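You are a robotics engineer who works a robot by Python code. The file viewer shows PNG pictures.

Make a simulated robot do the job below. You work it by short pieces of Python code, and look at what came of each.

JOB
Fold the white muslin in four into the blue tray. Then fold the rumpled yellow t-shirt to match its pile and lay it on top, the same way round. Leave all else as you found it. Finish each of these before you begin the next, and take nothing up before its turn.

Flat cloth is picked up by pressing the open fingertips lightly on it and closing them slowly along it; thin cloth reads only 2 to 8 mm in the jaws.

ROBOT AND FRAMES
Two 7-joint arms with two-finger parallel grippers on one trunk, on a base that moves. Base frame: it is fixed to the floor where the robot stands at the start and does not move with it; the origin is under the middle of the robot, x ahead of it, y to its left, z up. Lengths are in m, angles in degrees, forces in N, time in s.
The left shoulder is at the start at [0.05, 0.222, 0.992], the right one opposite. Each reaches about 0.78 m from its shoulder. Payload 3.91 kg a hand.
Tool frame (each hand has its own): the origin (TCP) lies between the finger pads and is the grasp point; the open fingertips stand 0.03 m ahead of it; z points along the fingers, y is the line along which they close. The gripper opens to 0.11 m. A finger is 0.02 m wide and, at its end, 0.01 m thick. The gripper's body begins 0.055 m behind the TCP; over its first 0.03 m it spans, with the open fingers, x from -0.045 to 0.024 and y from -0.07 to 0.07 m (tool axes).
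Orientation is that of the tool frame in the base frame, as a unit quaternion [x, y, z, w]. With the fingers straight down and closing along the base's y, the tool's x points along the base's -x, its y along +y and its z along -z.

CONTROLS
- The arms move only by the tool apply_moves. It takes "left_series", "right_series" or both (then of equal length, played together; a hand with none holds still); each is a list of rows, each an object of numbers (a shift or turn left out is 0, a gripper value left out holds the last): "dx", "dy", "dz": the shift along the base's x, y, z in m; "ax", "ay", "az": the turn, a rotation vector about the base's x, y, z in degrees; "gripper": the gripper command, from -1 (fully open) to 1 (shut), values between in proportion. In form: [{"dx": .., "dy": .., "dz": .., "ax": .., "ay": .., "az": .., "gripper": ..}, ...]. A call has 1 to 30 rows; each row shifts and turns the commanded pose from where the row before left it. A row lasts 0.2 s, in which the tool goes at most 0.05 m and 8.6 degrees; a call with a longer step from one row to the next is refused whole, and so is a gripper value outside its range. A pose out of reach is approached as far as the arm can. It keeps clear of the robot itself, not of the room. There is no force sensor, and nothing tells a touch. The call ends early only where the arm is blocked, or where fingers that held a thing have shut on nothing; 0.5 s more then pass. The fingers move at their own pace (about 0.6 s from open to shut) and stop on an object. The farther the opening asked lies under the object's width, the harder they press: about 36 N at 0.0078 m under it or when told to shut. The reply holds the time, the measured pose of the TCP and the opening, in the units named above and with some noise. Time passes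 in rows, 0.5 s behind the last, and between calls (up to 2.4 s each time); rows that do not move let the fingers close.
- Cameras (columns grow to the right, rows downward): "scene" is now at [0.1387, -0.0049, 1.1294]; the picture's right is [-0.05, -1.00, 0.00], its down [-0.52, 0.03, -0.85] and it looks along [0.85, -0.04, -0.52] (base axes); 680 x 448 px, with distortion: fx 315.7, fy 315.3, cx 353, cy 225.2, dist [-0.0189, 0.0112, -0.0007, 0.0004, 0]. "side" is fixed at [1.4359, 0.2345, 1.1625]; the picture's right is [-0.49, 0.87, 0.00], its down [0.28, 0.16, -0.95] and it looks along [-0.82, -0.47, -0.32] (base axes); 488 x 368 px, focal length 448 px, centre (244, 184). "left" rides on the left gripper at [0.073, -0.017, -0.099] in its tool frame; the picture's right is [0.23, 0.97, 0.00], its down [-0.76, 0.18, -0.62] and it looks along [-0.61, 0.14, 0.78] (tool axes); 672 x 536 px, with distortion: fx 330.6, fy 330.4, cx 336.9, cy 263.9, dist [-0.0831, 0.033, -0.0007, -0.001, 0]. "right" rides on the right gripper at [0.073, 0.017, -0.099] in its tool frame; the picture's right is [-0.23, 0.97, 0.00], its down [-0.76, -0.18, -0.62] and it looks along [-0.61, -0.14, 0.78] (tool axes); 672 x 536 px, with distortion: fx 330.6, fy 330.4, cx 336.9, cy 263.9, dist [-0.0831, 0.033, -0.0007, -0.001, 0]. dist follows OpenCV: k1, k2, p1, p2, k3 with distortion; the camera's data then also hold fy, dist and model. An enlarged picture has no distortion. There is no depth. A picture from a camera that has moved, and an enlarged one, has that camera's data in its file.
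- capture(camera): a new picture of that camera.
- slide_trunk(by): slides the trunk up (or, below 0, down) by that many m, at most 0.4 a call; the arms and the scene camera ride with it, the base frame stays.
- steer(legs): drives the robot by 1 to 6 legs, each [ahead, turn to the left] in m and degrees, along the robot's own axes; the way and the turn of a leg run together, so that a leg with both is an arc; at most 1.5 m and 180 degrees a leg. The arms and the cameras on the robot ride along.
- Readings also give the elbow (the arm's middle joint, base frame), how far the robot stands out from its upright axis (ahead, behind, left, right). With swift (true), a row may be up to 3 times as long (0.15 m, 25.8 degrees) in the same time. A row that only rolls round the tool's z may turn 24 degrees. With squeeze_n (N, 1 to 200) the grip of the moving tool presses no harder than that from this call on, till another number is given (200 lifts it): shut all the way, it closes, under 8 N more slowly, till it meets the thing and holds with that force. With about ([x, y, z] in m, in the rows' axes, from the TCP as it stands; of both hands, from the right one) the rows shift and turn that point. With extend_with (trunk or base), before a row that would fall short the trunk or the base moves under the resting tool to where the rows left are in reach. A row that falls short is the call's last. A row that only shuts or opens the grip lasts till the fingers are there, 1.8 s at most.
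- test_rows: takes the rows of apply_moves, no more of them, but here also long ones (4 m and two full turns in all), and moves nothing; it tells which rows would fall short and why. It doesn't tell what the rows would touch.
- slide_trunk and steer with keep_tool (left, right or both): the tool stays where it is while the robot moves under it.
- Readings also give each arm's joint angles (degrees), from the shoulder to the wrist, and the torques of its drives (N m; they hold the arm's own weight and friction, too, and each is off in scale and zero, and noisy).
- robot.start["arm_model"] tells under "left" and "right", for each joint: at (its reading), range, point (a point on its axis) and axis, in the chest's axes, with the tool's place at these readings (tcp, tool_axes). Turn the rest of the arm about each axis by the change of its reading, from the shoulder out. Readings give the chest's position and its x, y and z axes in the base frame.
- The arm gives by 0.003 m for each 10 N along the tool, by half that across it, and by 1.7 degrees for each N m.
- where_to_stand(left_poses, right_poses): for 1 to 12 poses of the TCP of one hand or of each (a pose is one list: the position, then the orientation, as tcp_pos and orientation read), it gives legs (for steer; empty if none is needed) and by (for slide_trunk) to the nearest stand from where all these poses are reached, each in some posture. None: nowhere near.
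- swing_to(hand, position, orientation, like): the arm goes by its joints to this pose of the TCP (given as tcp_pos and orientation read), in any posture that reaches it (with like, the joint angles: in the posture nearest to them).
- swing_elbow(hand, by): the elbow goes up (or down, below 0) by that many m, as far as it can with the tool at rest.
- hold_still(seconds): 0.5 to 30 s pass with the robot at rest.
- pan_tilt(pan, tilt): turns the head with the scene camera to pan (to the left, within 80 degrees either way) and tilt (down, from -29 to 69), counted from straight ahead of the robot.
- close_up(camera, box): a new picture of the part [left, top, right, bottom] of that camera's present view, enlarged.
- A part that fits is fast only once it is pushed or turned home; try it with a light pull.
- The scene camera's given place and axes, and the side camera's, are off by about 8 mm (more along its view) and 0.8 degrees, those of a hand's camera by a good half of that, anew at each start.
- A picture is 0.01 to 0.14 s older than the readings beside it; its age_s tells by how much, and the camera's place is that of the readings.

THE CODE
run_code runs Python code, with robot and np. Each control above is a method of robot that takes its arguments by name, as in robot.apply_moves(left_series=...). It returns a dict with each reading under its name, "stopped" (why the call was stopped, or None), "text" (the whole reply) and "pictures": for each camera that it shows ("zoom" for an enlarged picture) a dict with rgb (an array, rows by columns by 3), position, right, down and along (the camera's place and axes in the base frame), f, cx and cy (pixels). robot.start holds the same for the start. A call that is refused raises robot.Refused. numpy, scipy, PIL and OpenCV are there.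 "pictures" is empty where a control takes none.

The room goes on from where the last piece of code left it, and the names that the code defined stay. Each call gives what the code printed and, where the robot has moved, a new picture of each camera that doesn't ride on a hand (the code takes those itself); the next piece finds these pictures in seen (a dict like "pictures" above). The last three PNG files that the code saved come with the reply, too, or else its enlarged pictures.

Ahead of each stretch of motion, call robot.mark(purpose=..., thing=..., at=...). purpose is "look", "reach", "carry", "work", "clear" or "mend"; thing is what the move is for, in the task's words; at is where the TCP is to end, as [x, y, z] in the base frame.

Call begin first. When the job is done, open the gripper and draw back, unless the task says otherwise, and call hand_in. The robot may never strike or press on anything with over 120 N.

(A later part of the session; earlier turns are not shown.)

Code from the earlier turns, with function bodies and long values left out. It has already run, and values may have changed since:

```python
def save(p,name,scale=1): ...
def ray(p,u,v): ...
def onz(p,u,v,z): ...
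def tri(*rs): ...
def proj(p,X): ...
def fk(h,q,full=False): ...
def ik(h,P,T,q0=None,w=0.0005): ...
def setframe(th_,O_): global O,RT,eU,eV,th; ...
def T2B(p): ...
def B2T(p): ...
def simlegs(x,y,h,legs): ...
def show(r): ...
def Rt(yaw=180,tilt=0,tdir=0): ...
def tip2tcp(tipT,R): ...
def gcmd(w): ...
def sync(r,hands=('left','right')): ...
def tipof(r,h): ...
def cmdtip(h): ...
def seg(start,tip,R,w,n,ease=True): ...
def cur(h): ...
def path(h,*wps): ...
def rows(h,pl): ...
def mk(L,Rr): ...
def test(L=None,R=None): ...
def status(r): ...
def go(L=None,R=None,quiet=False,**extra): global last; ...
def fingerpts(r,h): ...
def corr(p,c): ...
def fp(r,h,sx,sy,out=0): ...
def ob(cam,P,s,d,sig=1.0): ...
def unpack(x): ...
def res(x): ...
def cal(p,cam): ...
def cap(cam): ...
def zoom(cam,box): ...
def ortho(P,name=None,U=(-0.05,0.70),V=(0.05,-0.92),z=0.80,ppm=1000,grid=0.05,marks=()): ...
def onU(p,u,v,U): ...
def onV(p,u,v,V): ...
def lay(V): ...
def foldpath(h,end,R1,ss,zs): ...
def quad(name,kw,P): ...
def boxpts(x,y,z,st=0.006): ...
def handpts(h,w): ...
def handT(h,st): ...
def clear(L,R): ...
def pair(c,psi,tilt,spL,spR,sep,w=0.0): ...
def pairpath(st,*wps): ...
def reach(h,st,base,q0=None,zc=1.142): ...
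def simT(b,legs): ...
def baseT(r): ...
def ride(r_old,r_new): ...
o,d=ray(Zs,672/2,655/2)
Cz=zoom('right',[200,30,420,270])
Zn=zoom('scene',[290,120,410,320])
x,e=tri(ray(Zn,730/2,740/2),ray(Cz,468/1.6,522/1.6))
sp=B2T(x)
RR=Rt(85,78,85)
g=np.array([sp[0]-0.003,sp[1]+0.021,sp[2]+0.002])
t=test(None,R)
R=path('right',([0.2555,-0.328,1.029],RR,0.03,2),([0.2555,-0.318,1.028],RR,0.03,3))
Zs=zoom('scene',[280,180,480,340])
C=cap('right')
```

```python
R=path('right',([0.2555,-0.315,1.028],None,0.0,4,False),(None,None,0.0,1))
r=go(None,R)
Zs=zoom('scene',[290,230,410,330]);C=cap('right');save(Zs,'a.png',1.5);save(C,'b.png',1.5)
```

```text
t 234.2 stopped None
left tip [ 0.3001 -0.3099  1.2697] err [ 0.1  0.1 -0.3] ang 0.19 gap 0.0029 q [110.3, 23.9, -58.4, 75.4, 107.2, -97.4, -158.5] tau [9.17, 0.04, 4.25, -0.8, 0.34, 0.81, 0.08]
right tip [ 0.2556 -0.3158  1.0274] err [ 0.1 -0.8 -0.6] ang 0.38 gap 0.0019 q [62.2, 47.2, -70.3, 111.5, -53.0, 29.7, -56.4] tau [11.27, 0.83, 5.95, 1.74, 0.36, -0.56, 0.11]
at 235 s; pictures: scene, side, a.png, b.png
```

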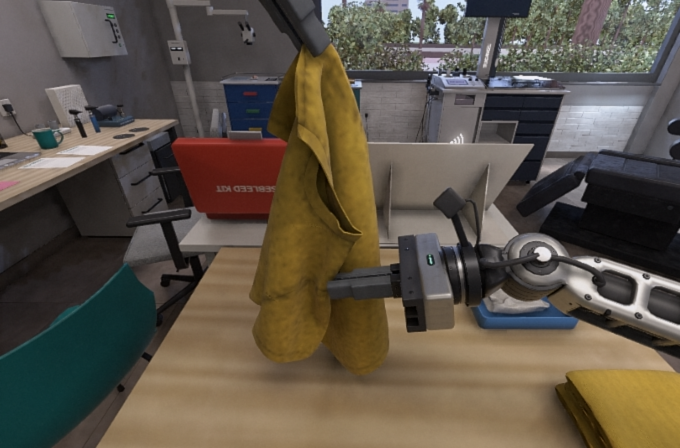

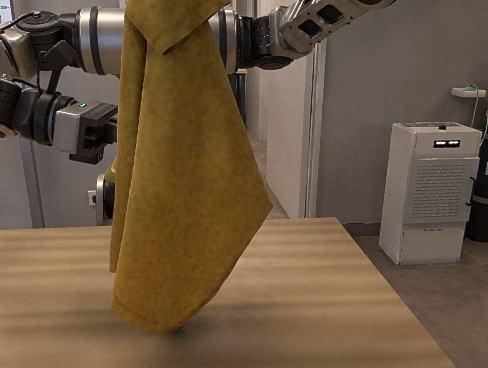

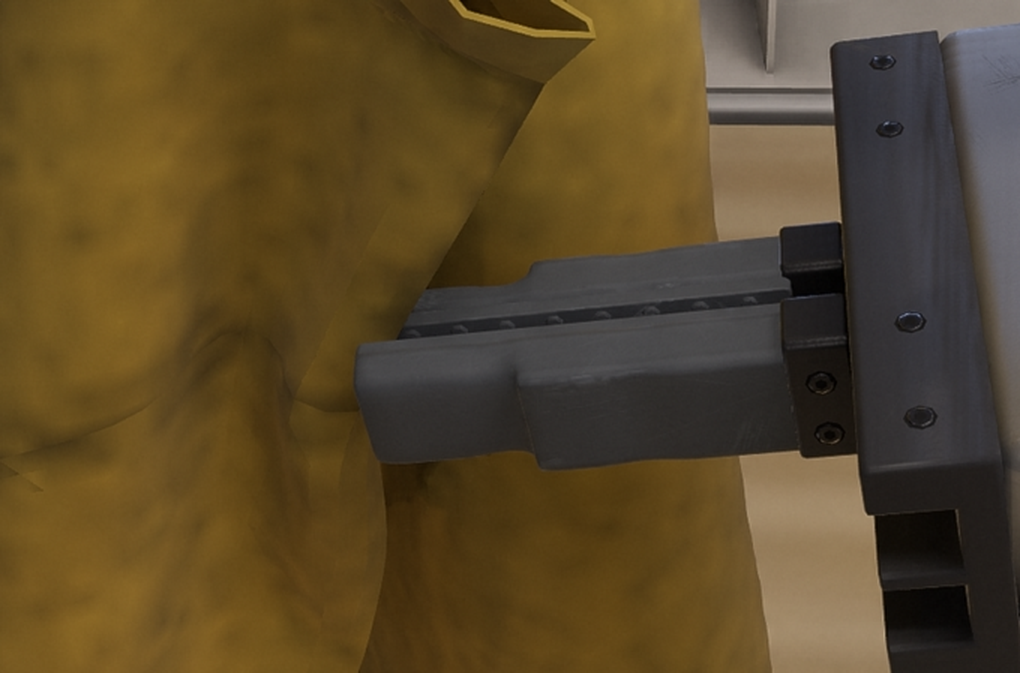

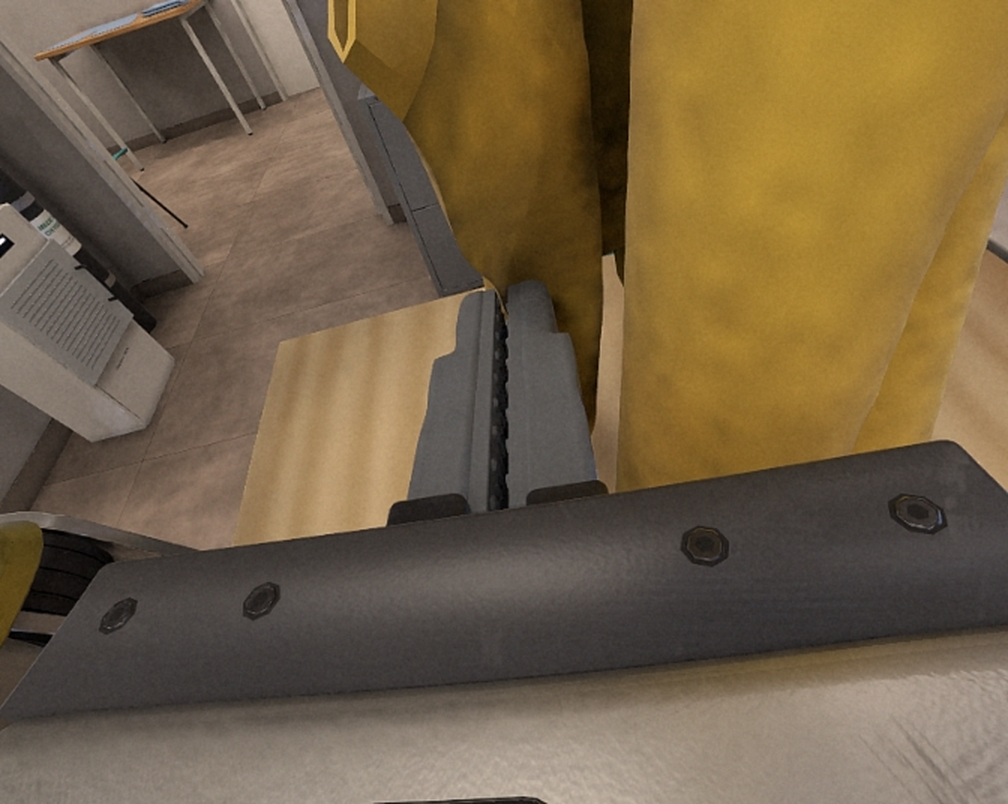

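```python
robot.mark(purpose='work',thing='yellow t-shirt',at=list(map(float,T2B([0.44,-0.46,1.25]))))
L=path('left',([0.34,-0.26,1.26],Rt(30,35,320),0,10,False),([0.45,-0.232,1.235],Rt(90,45,0),0,10,False))
R=path('right',([0.33,-0.43,1.14],Rt(88,58,55),0,10,False),([0.45,-0.458,1.235],Rt(90,45,0),0,10,False))
print([round(float(np.linalg.norm(l[0]-r_[0])),3) for l,r_ in zip(L,R)])
print(clear(L,R));t=test(L,R)
if 'every row' in t['text']:
    r=go(L,R);r=robot.hold_still(seconds=1);last=r
    Zs=zoom('scene',[200,30,500,330]);save(Zs,'a.png',2)
```

```text
[0.234, 0.224, 0.215, 0.208, 0.203, 0.2, 0.199, 0.2, 0.203, 0.208, 0.206, 0.205, 0.205, 0.206, 0.207, 0.209, 0.212, 0.216, 0.221, 0.226]
[144 141 141 143 147 152 159 168 176 179 168 156 143 132 121 111 102  93
  84  76]
left_series 20 max step 0.0112 6.87
right_series 20 max step 0.0179 4.85
every row is in reach
t 239.8 stopped None
left tip [ 0.4505 -0.2309  1.235 ] err [ 0.5  1.1 -0. ] ang 0.25 gap 0.0029 q [114.7, 22.5, -80.0, 73.5, 71.6, -86.6, -40.4] tau [9.58, 0.56, 4.67, -1.09, -0.45, 0.69, 0.06]
right tip [ 0.4501 -0.459   1.2347] err [ 0.1 -1.  -0.3] ang 0.14 gap 0.0019 q [120.8, 24.3, -90.1, 74.8, -101.2, 81.0, -38.4] tau [13.4, -0.78, 5.14, -2.11, -0.63, -0.5, 0.13]
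at 241 s; pictures: scene, side, a.png
```

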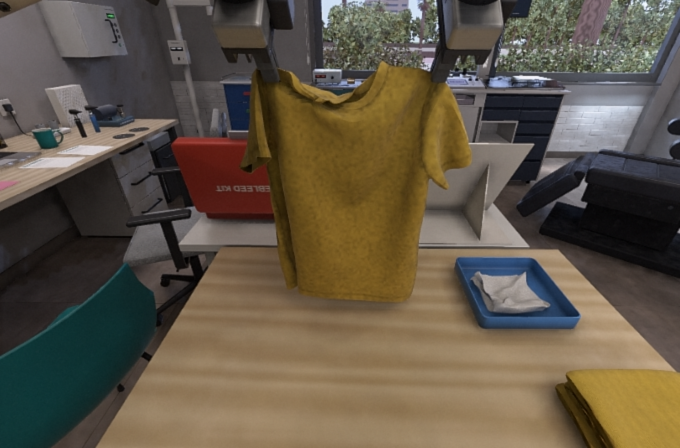

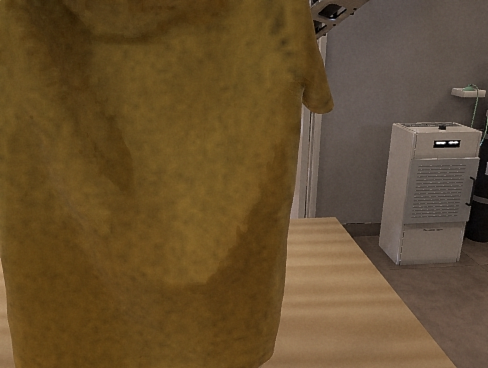

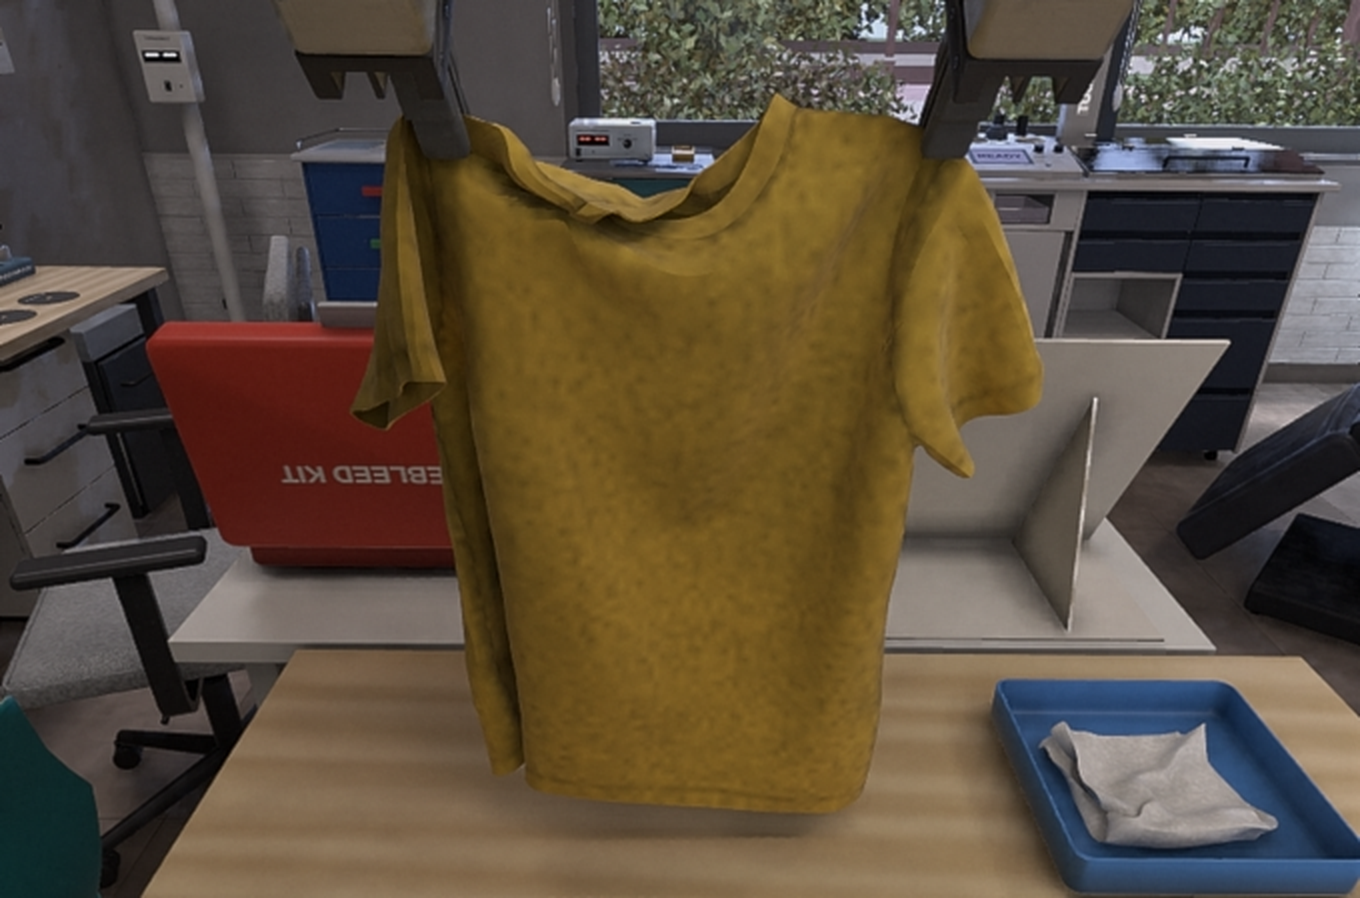

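```python
L=path('left',([0.48,-0.222,1.215],Rt(90,45,0),0,5))
R=path('right',([0.48,-0.468,1.215],Rt(90,45,0),0,5))
t=test(L,R)
if 'every row' in t['text']:
    r=go(L,R)
    Zs=zoom('scene',[200,45,500,325]);save(Zs,'a.png',2);save(cap('left'),'b.png');save(cap('right'),'c.png')
```

```text
left_series 5 max step 0.0095 0.0
right_series 5 max step 0.0095 0.0
every row is in reach
t 243.0 stopped None
left tip [ 0.4807 -0.2213  1.2145] err [ 0.7  0.7 -0.5] ang 0.25 gap 0.0029 q [111.6, 21.5, -80.7, 68.1, 69.8, -82.4, -44.1] tau [10.11, 0.95, 4.2, -0.54, -0.43, 0.63, 0.12]
right tip [ 0.48   -0.4686  1.2144] err [ 0.  -0.6 -0.6] ang 0.14 gap 0.0019 q [117.6, 23.3, -91.1, 69.6, -102.7, 77.1, -41.8] tau [14.81, -0.4, 5.11, -1.49, -0.61, -0.46, 0.14]
at 244 s; pictures: scene, side, a.png, b.png, c.png
```

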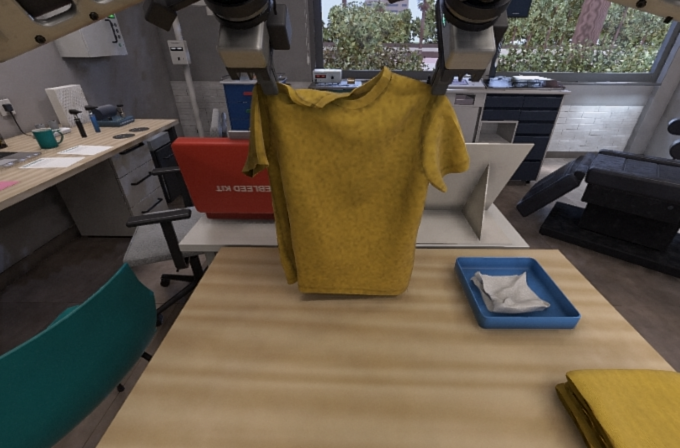

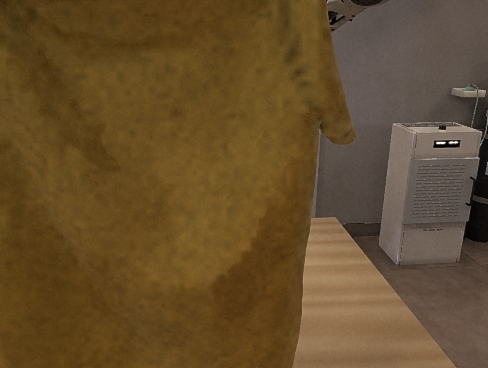

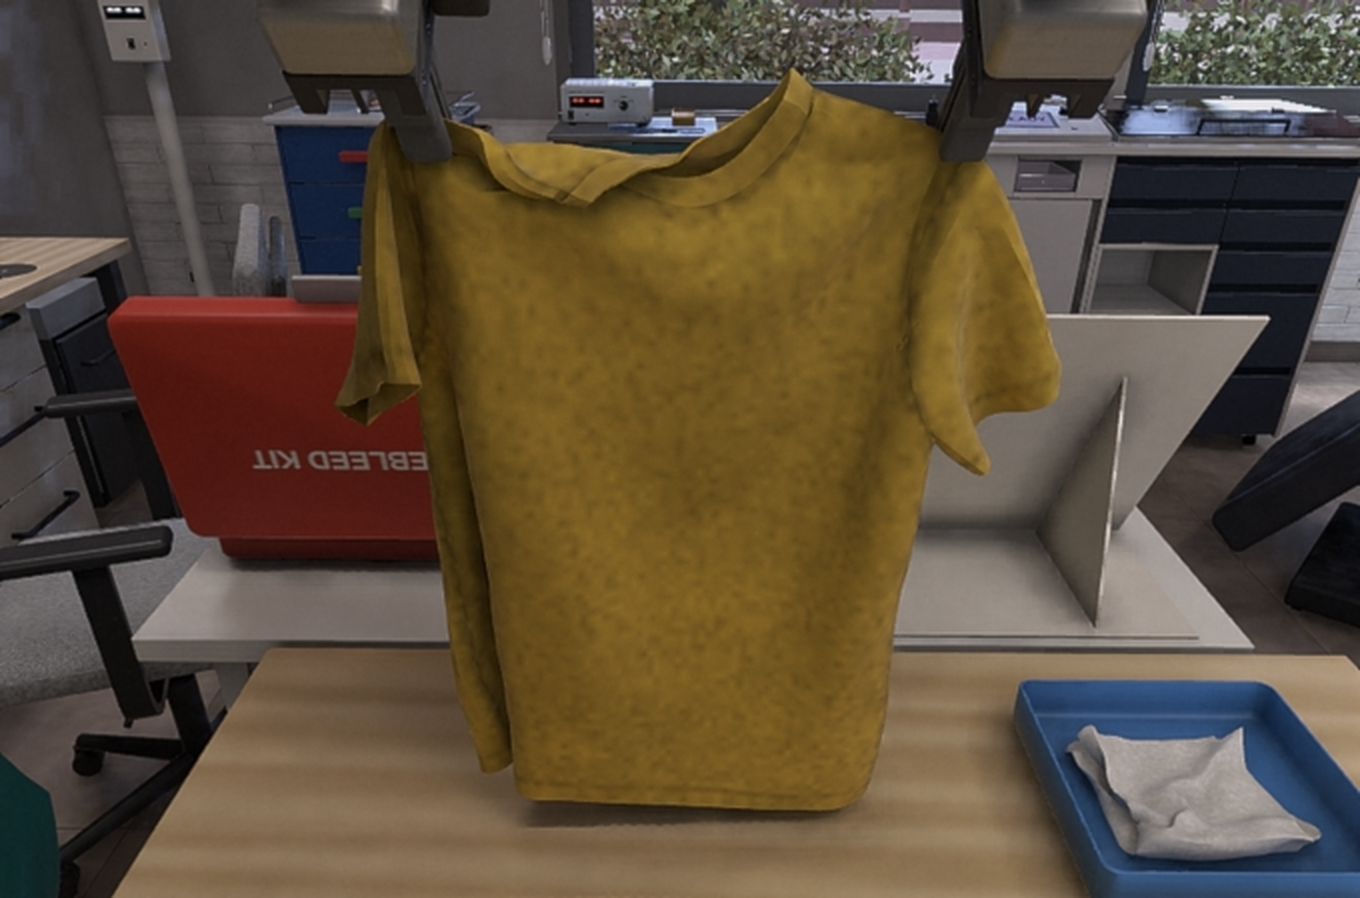

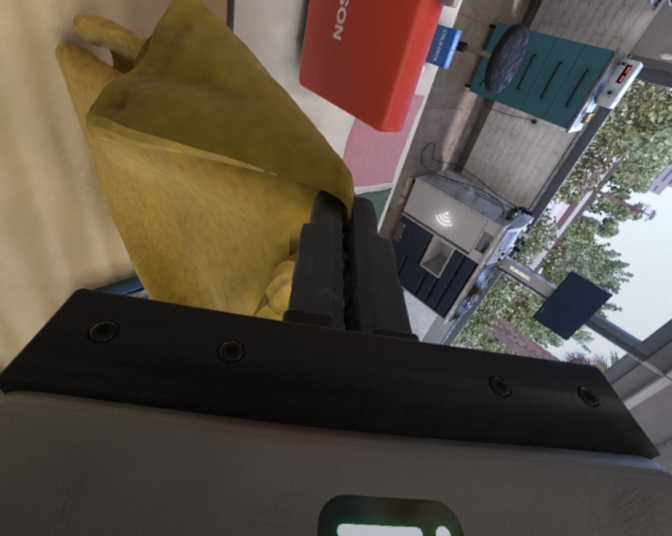

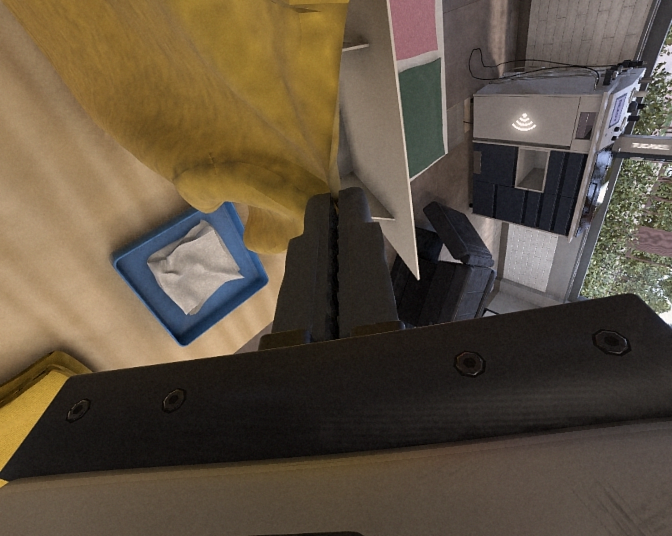

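```python
robot.mark(purpose='work',thing='yellow t-shirt',at=list(map(float,T2B([0.06,-0.468,0.84]))))
def laysh(V):
    o=seg(cur('left' if V>-0.3 else 'right'),[0.475,V,1.19],Rt(90,42,0),0,2,False)
    o+=seg(o[-1],[0.135,V,0.885],Rt(90,0,0),0,20,False)
    o+=seg(o[-1],[0.115,V,0.868],Rt(90,0,0),0,2,False)
    return o
L=laysh(-0.222);R=laysh(-0.468)
t=test(L,R)
if 'every row' in t['text']:
    r=go(L,R);r=robot.pan_tilt(pan=0,tilt=56);last=r
    A=zoom('side',[0,170,330,368]);save(A,'a.png',2.2);save(cap('left'),'b.png');save(cap('right'),'c.png')
```

```text
left_series 24 max step 0.022 2.1
right_series 24 max step 0.022 2.1
every row is in reach
t 249.5 stopped None
left tip [ 0.1154 -0.2214  0.8683] err [0.4 0.6 0.3] ang 0.14 gap 0.0029 q [80.8, 42.7, -94.9, 135.0, 77.3, -87.0, 2.6] tau [6.35, 0.75, 4.3, 1.86, 0.39, -0.18, 0.02]
right tip [ 0.1145 -0.4682  0.8674] err [-0.5 -0.2 -0.6] ang 0.27 gap 0.0019 q [93.1, 41.7, -107.8, 135.9, -100.0, 77.5, 5.3] tau [9.46, -0.78, 4.44, 0.54, 0.08, -0.01, 0.05]
at 251 s; pictures: scene, side, a.png, b.png, c.png
```

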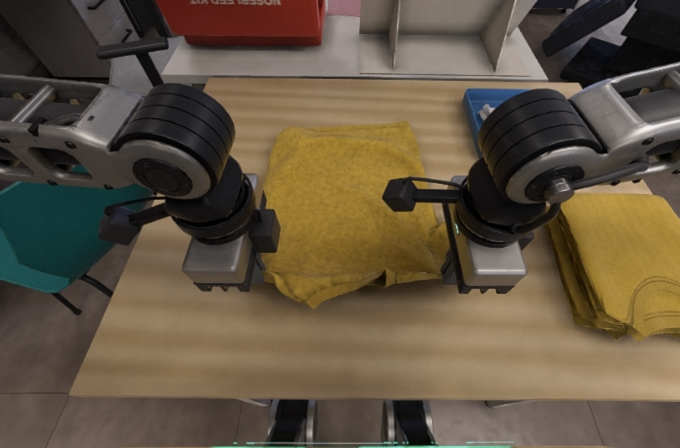

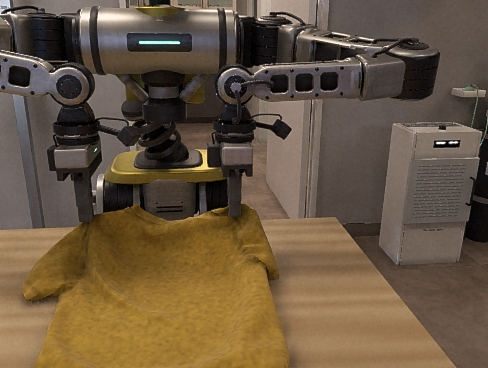

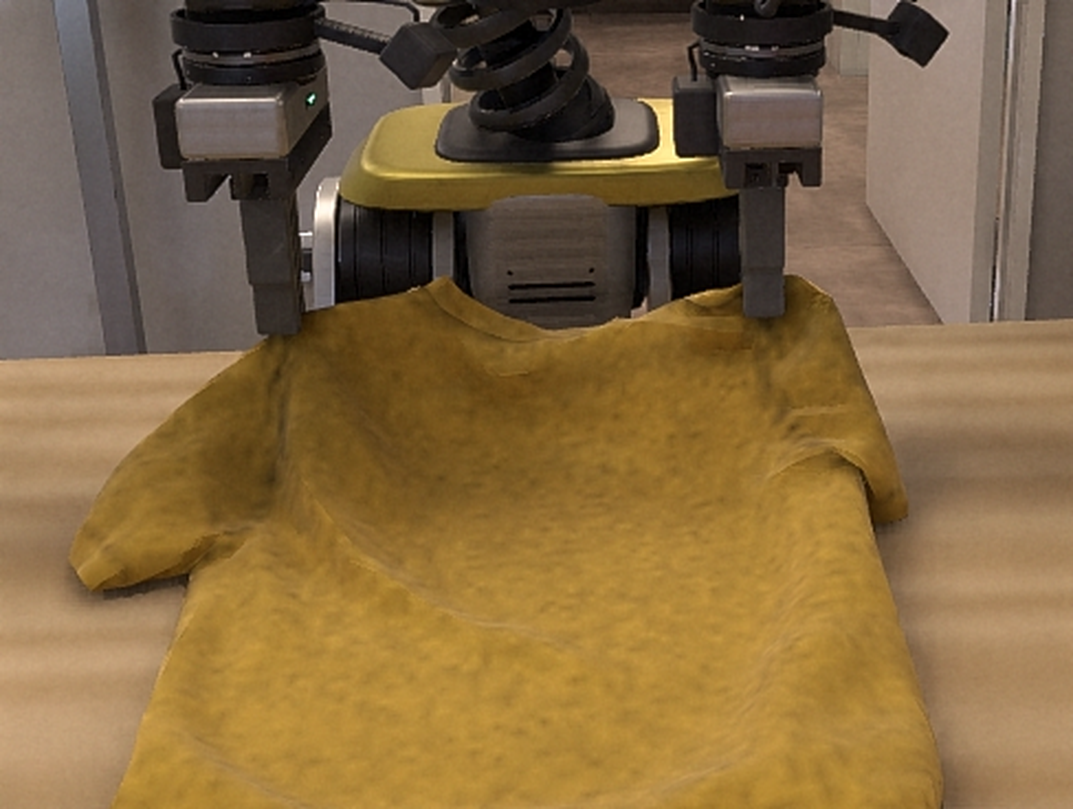

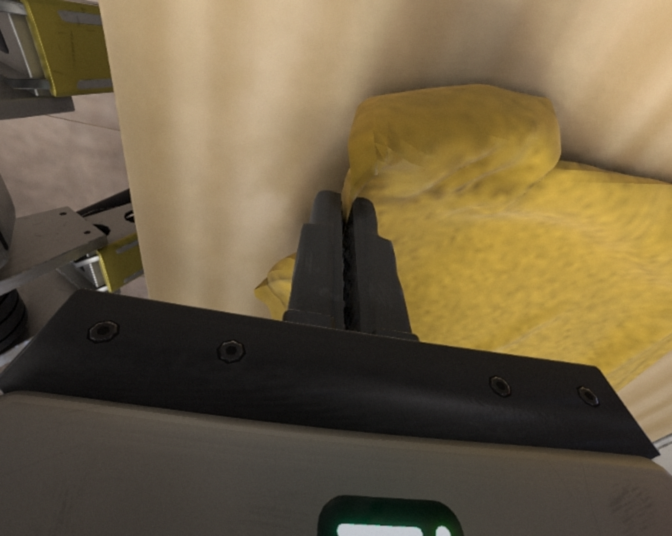

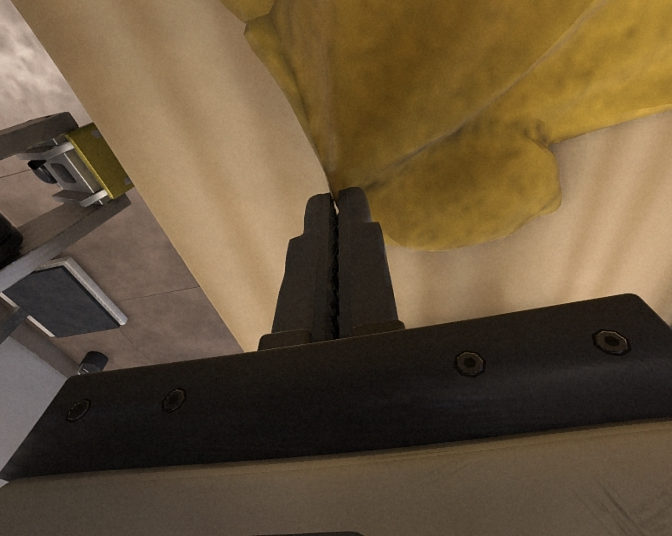

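```python
print(cur('left'), cur('right'))
print(baseT(last))
Ps = cap('scene'); save(Ps,'s0.png',2)
Pd = cap('side'); save(Pd,'d0.png',2)
```

```text
(array([ 0.115, -0.222,  0.868]), array([[-0.5962,  0.8028,  0.    ],
       [ 0.8028,  0.5962,  0.    ],
       [ 0.    ,  0.    , -1.    ]]), np.float64(0.0)) (array([ 0.115, -0.468,  0.868]), array([[-0.5962,  0.8028,  0.    ],
       [ 0.8028,  0.5962,  0.    ],
       [ 0.    ,  0.    , -1.    ]]), np.float64(0.0))
[-0.1677 -0.3464  0.5   ]
at 251 s; pictures: s0.png, d0.png
```

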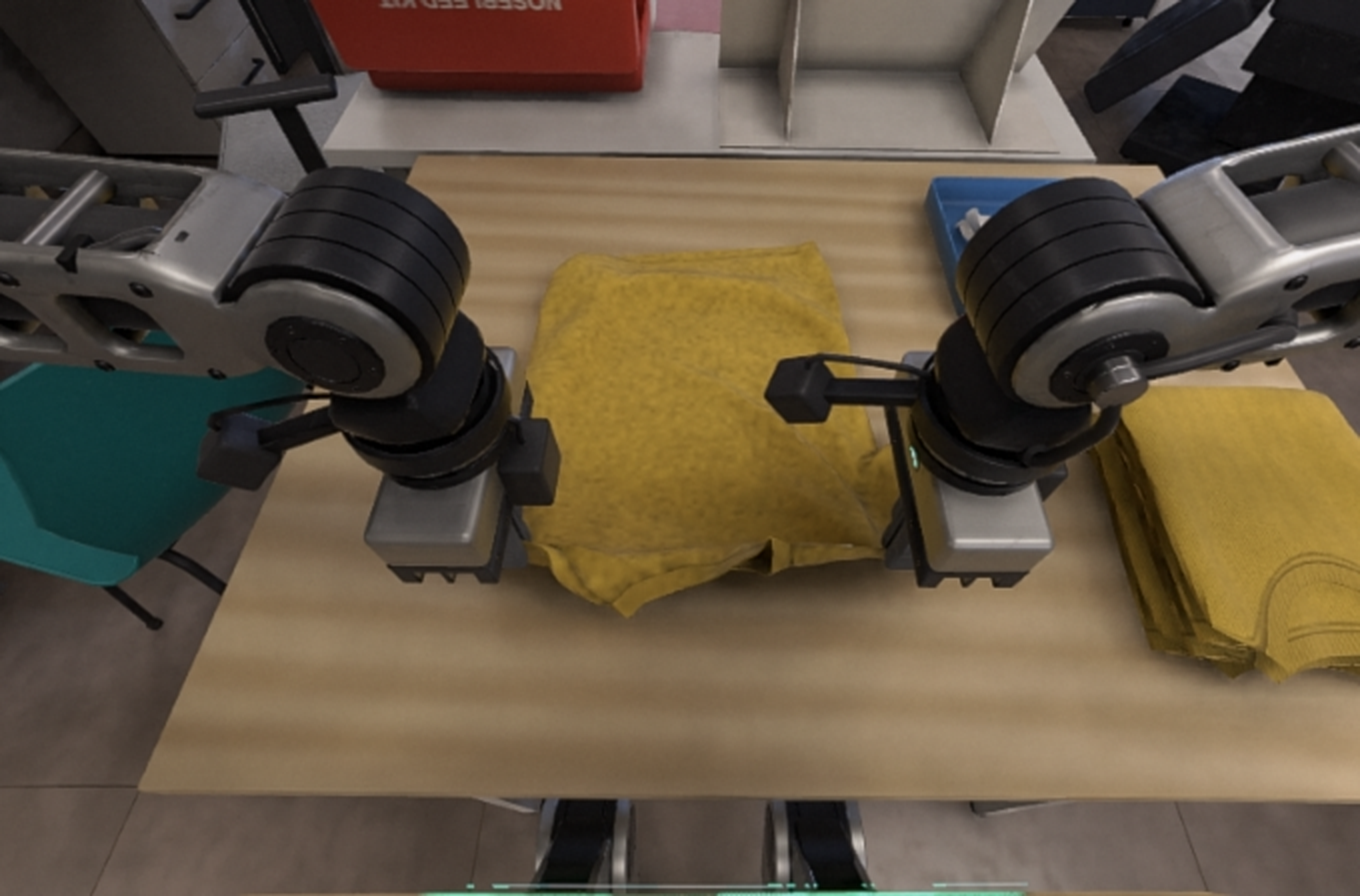

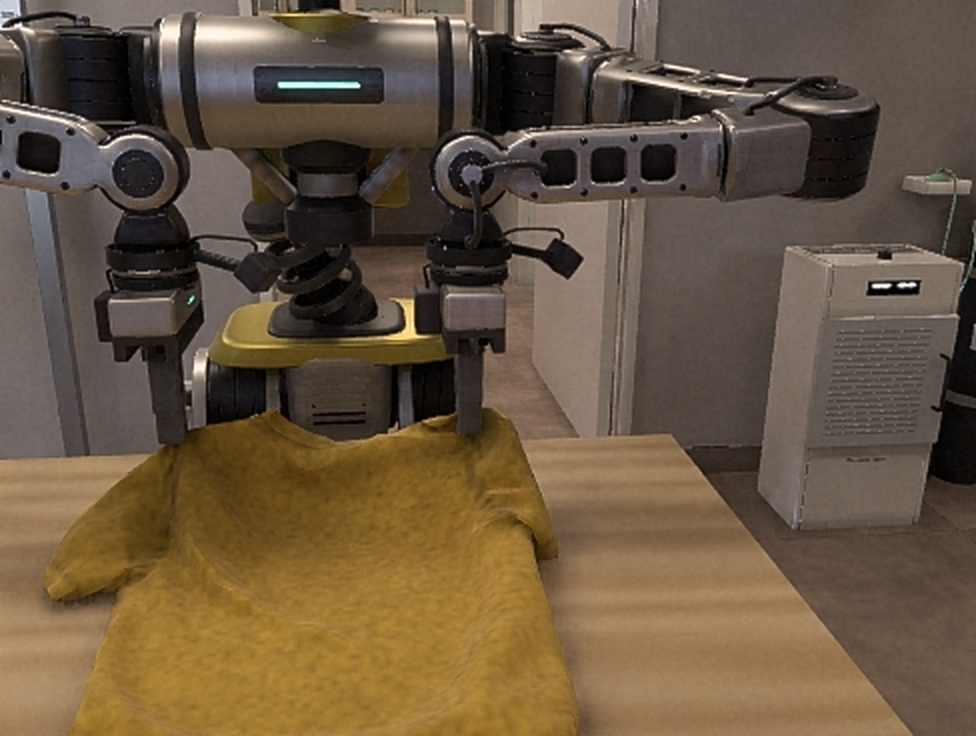

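```python
Pl=cap('left'); save(Pl,'l0.png',1.5)
Pr=cap('right'); save(Pr,'r0.png',1.5)
Z=zoom('side',[200,180,320,330]); save(Z,'z0.png',1)
```

```text
at 251 s; pictures: l0.png, r0.png, z0.png
```

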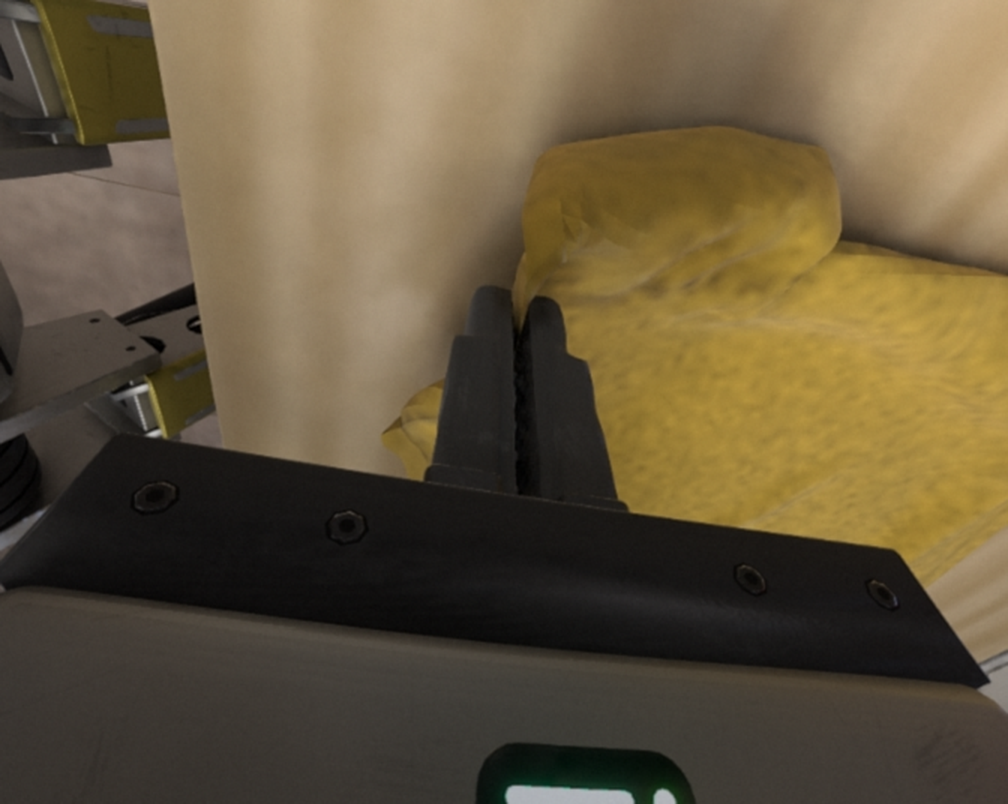

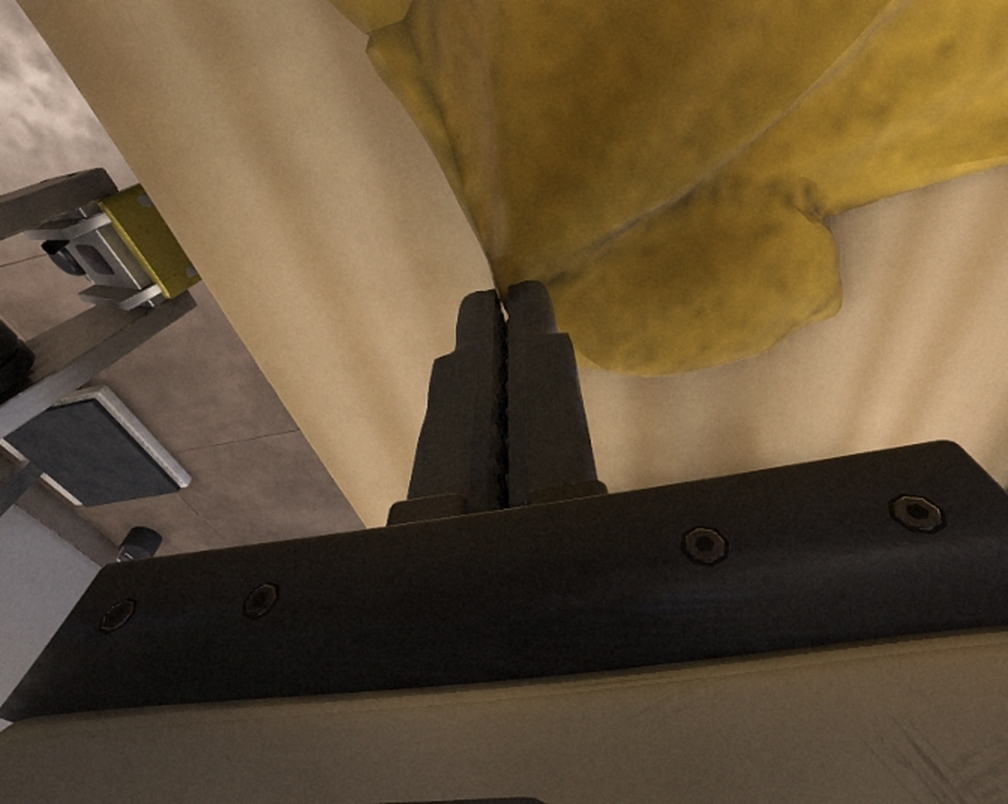

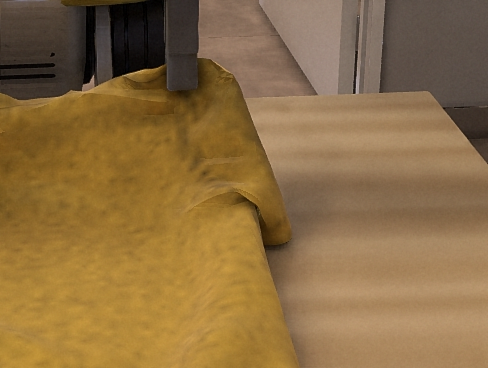

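```python
for tilt in (0,10,18):
  for Ue in (0.075,):
    L=path('left',([Ue,-0.226,0.808],Rt(90,tilt,0),None,6))
    R=path('right',([Ue,-0.472,0.808],Rt(90,tilt,0),None,6))
    print(tilt,Ue); t=test(L,R)
status(last)
```

```text
0 0.075
left_series 6 max step 0.015 0.0
right_series 6 max step 0.015 0.0
every row is in reach
10 0.075
left_series 6 max step 0.0158 2.08
right_series 6 max step 0.0158 2.08
right hand would fall short: row 6 (row 6: joint 4 at its end (1 is at the shoulder); short by 0.006 m and 1.0 degrees; the last pose is in reach with the trunk moved by 0.05 m; with extend_with the robot looks for a place from which the rows are in reach)
18 0.075
left_series 6 max step 0.0165 3.75
right_series 6 max step 0.0165 3.75
left hand would fall short: row 4, 5, 6 (row 4: joint 4 at its end (1 is at the shoulder); short by 0.005 m and 1.0 degrees; the last pose is in reach with the trunk moved by 0.05 m; with extend_with the robot looks for a place from which the rows are in reach)
right hand would fall short: row 4, 5, 6 (row 4: joint 4 at its end (1 is at the shoulder); short by 0.014 m and 3.0 degrees; the last pose is in reach with the trunk moved by 0.05 m; with extend_with the robot looks for a place from which the rows are in reach)
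t 251.1 stopped None
left tip [ 0.1154 -0.2217  0.8682] err [0.4 0.3 0.2] ang 0.14 gap 0.0029 q [80.8, 42.6, -94.9, 135.0, 77.3, -87.0, 2.6] tau [6.28, 0.59, 4.12, 1.04, 0.32, -0.05, 0.11]
right tip [ 0.1149 -0.4682  0.8678] err [-0.1 -0.2 -0.2] ang 0.27 gap 0.0019 q [93.2, 41.7, -107.8, 135.8, -100.0, 77.5, 5.3] tau [9.3, -0.2, 4.34, 0.75, 0.0, -0.03, 0.1]
at 251 s; pictures: scene, side
```

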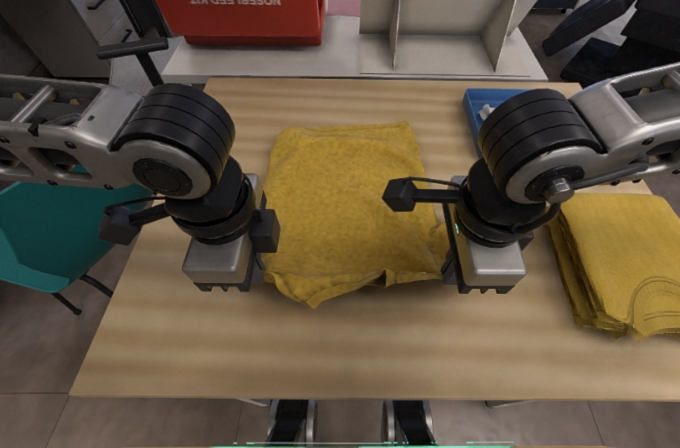

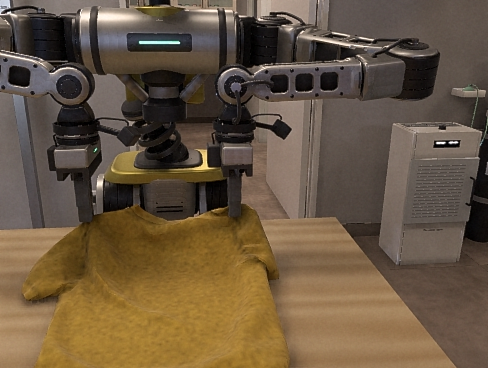

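```python
robot.mark(purpose="carry",thing="yellow t-shirt",at=[float(x) for x in tip2tcp(np.array([0.075,-0.232,0.81]),Rt(90,0,0))])
L=path('left',([0.075,-0.232,0.810],None,None,7))
R=path('right',([0.075,-0.478,0.810],None,None,7))
t=test(L,R)
if 'every row' in t['text']:
    r=go(L,R)
    Pl=cap('left'); save(Pl,'l0.png',1.5)
    Pr=cap('right'); save(Pr,'r0.png',1.5)
    Z=zoom('side',[0,180,320,368]); save(Z,'z0.png',1.5)
```

```text
left_series 7 max step 0.013 0.0
right_series 7 max step 0.013 0.0
every row is in reach
t 252.9 stopped None
left tip [ 0.0754 -0.232   0.8098] err [ 0.4  0.  -0.2] ang 0.22 gap 0.0029 q [71.7, 39.1, -102.6, 137.0, 62.6, -84.6, 10.3] tau [5.24, 1.35, 3.49, 3.11, 0.23, -0.05, 0.12]
right tip [ 0.0745 -0.4782  0.8093] err [-0.5 -0.2 -0.7] ang 0.26 gap 0.0019 q [83.6, 42.1, -115.5, 139.6, -116.7, 75.1, 12.5] tau [8.91, 0.47, 3.58, 2.22, 0.13, -0.07, 0.05]
at 253 s; pictures: scene, side, l0.png, r0.png, z0.png
```

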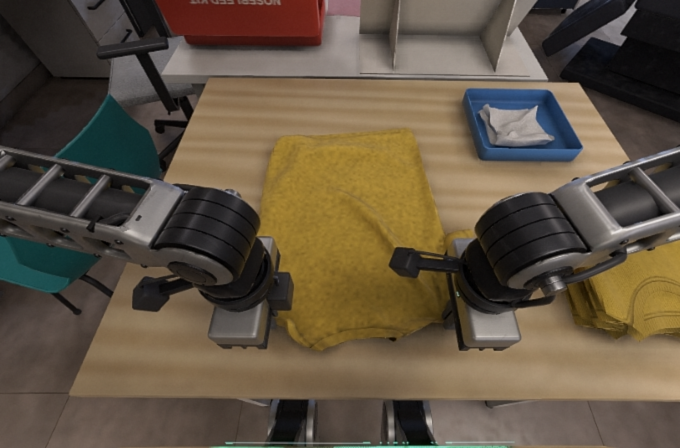

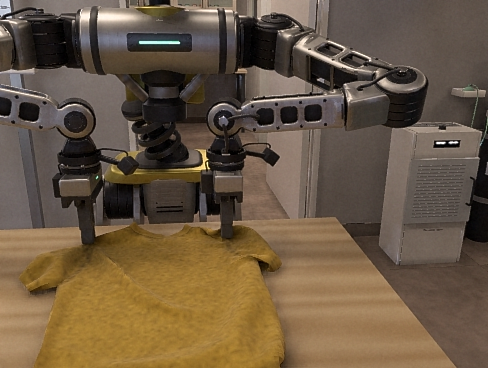

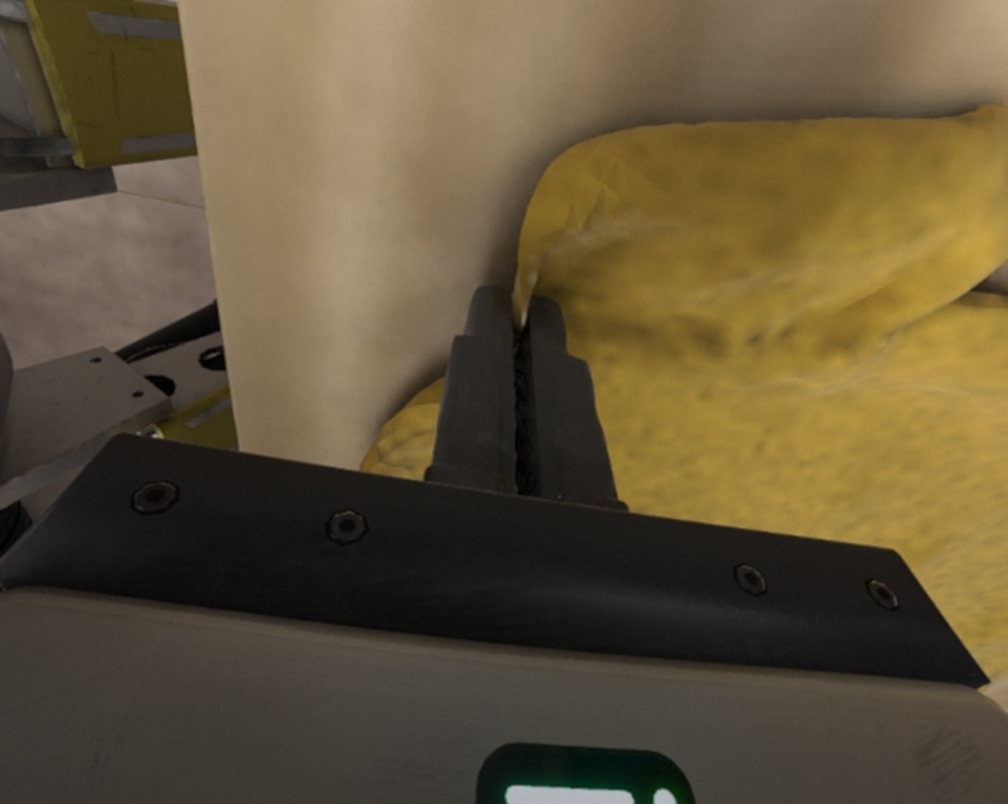

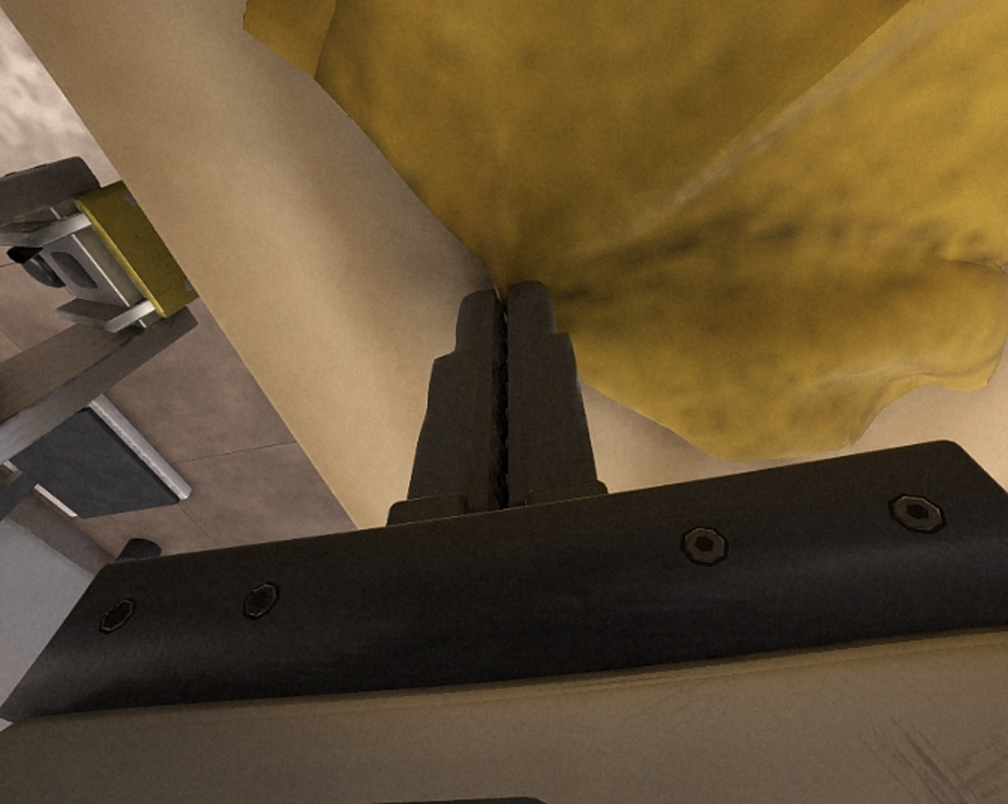

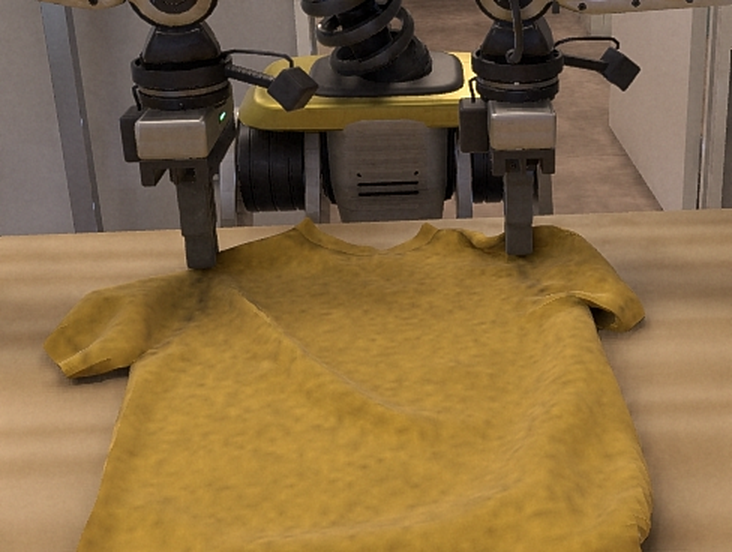

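```python
robot.mark(purpose="clear",thing="yellow t-shirt",at=[float(x) for x in tip2tcp(np.array([0.13,-0.10,0.92]),Rt(90,0,0))])
L=path('left',(None,None,0.035,3),([0.076,-0.226,0.85],None,0.04,3,False),([0.13,-0.10,0.92],None,0.04,5))
R=path('right',(None,None,0.035,3),([0.080,-0.488,0.85],None,0.04,3,False),([0.12,-0.66,0.95],None,0.04,5))
t=test(L,R)
if 'every row' in t['text']:
    r=go(L,R)
    Ps=cap('scene'); ortho(Ps,'o0.png',U=(-0.03,0.55),V=(-0.05,-0.65),z=0.803,ppm=1700)
    Pl=cap('left'); save(Pl,'l0.png',1.5)
    Z=zoom('side',[0,180,320,368]); save(Z,'z0.png',1.5)
```

```text
left_series 11 max step 0.0392 0.0
right_series 11 max step 0.0516 0.0
right hand would fall short: row 8, 9 (row 8: joint 4 at its end (1 is at the shoulder); short by 0.046 m and 0.0 degrees; another posture of the arm reaches the last pose; with extend_with the robot looks for a place from which the rows are in reach)
at 253 s; pictures: scene, side
```

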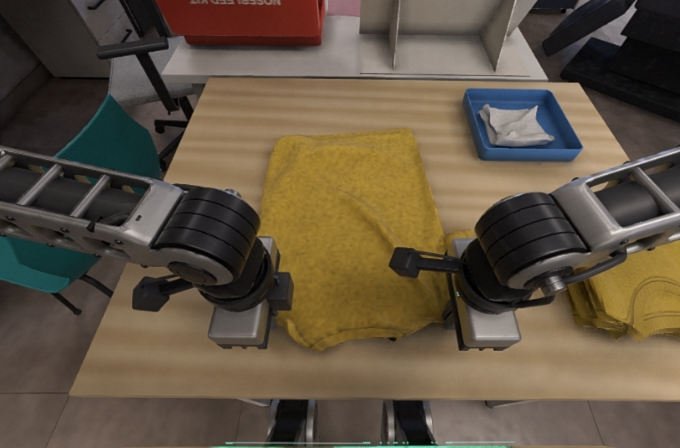

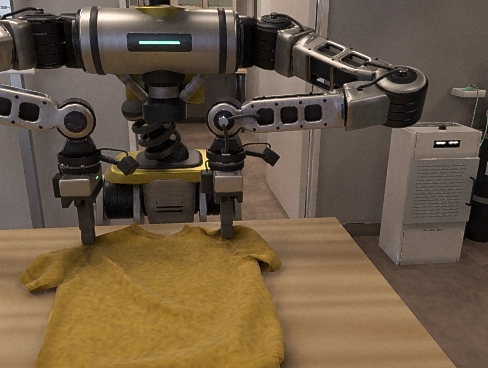

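```python
robot.mark(purpose="clear",thing="yellow t-shirt",at=[float(x) for x in tip2tcp(np.array([0.17,-0.10,0.90]),Rt(90,0,0))])
L=path('left',(None,None,0.035,3),([0.082,-0.228,0.85],None,0.04,3,False),([0.17,-0.10,0.90],None,0.04,5))
R=path('right',(None,None,0.035,3),([0.090,-0.484,0.85],None,0.04,3,False),([0.19,-0.61,0.91],None,0.04,5))
t=test(L,R)
if 'every row' in t['text']:
    r=go(L,R)
    Ps=cap('scene'); ortho(Ps,'o0.png',U=(-0.03,0.55),V=(-0.05,-0.65),z=0.803,ppm=1700)
    Pl=cap('left'); save(Pl,'l0.png',1.5)
    Z=zoom('side',[0,180,320,368]); save(Z,'z0.png',1.5)
```

```text
left_series 11 max step 0.0415 0.0
right_series 11 max step 0.0437 0.0
every row is in reach
t 257.2 stopped None
left tip [ 0.1707 -0.0992  0.8995] err [ 0.7  0.8 -0.5] ang 0.14 gap 0.041 q [85.7, 66.6, -91.1, 128.2, 85.6, -87.1, -28.7] tau [5.37, 0.25, 4.37, 0.79, 0.13, -0.09, 0.15]
right tip [ 0.1903 -0.6108  0.9093] err [ 0.3 -0.8 -0.7] ang 0.23 gap 0.0387 q [101.3, 68.3, -106.6, 124.2, -90.0, 82.5, -34.4] tau [8.1, -1.99, 4.91, 0.18, -0.14, -0.02, 0.15]
at 257 s; pictures: scene, side, o0.png, l0.png, z0.png
```

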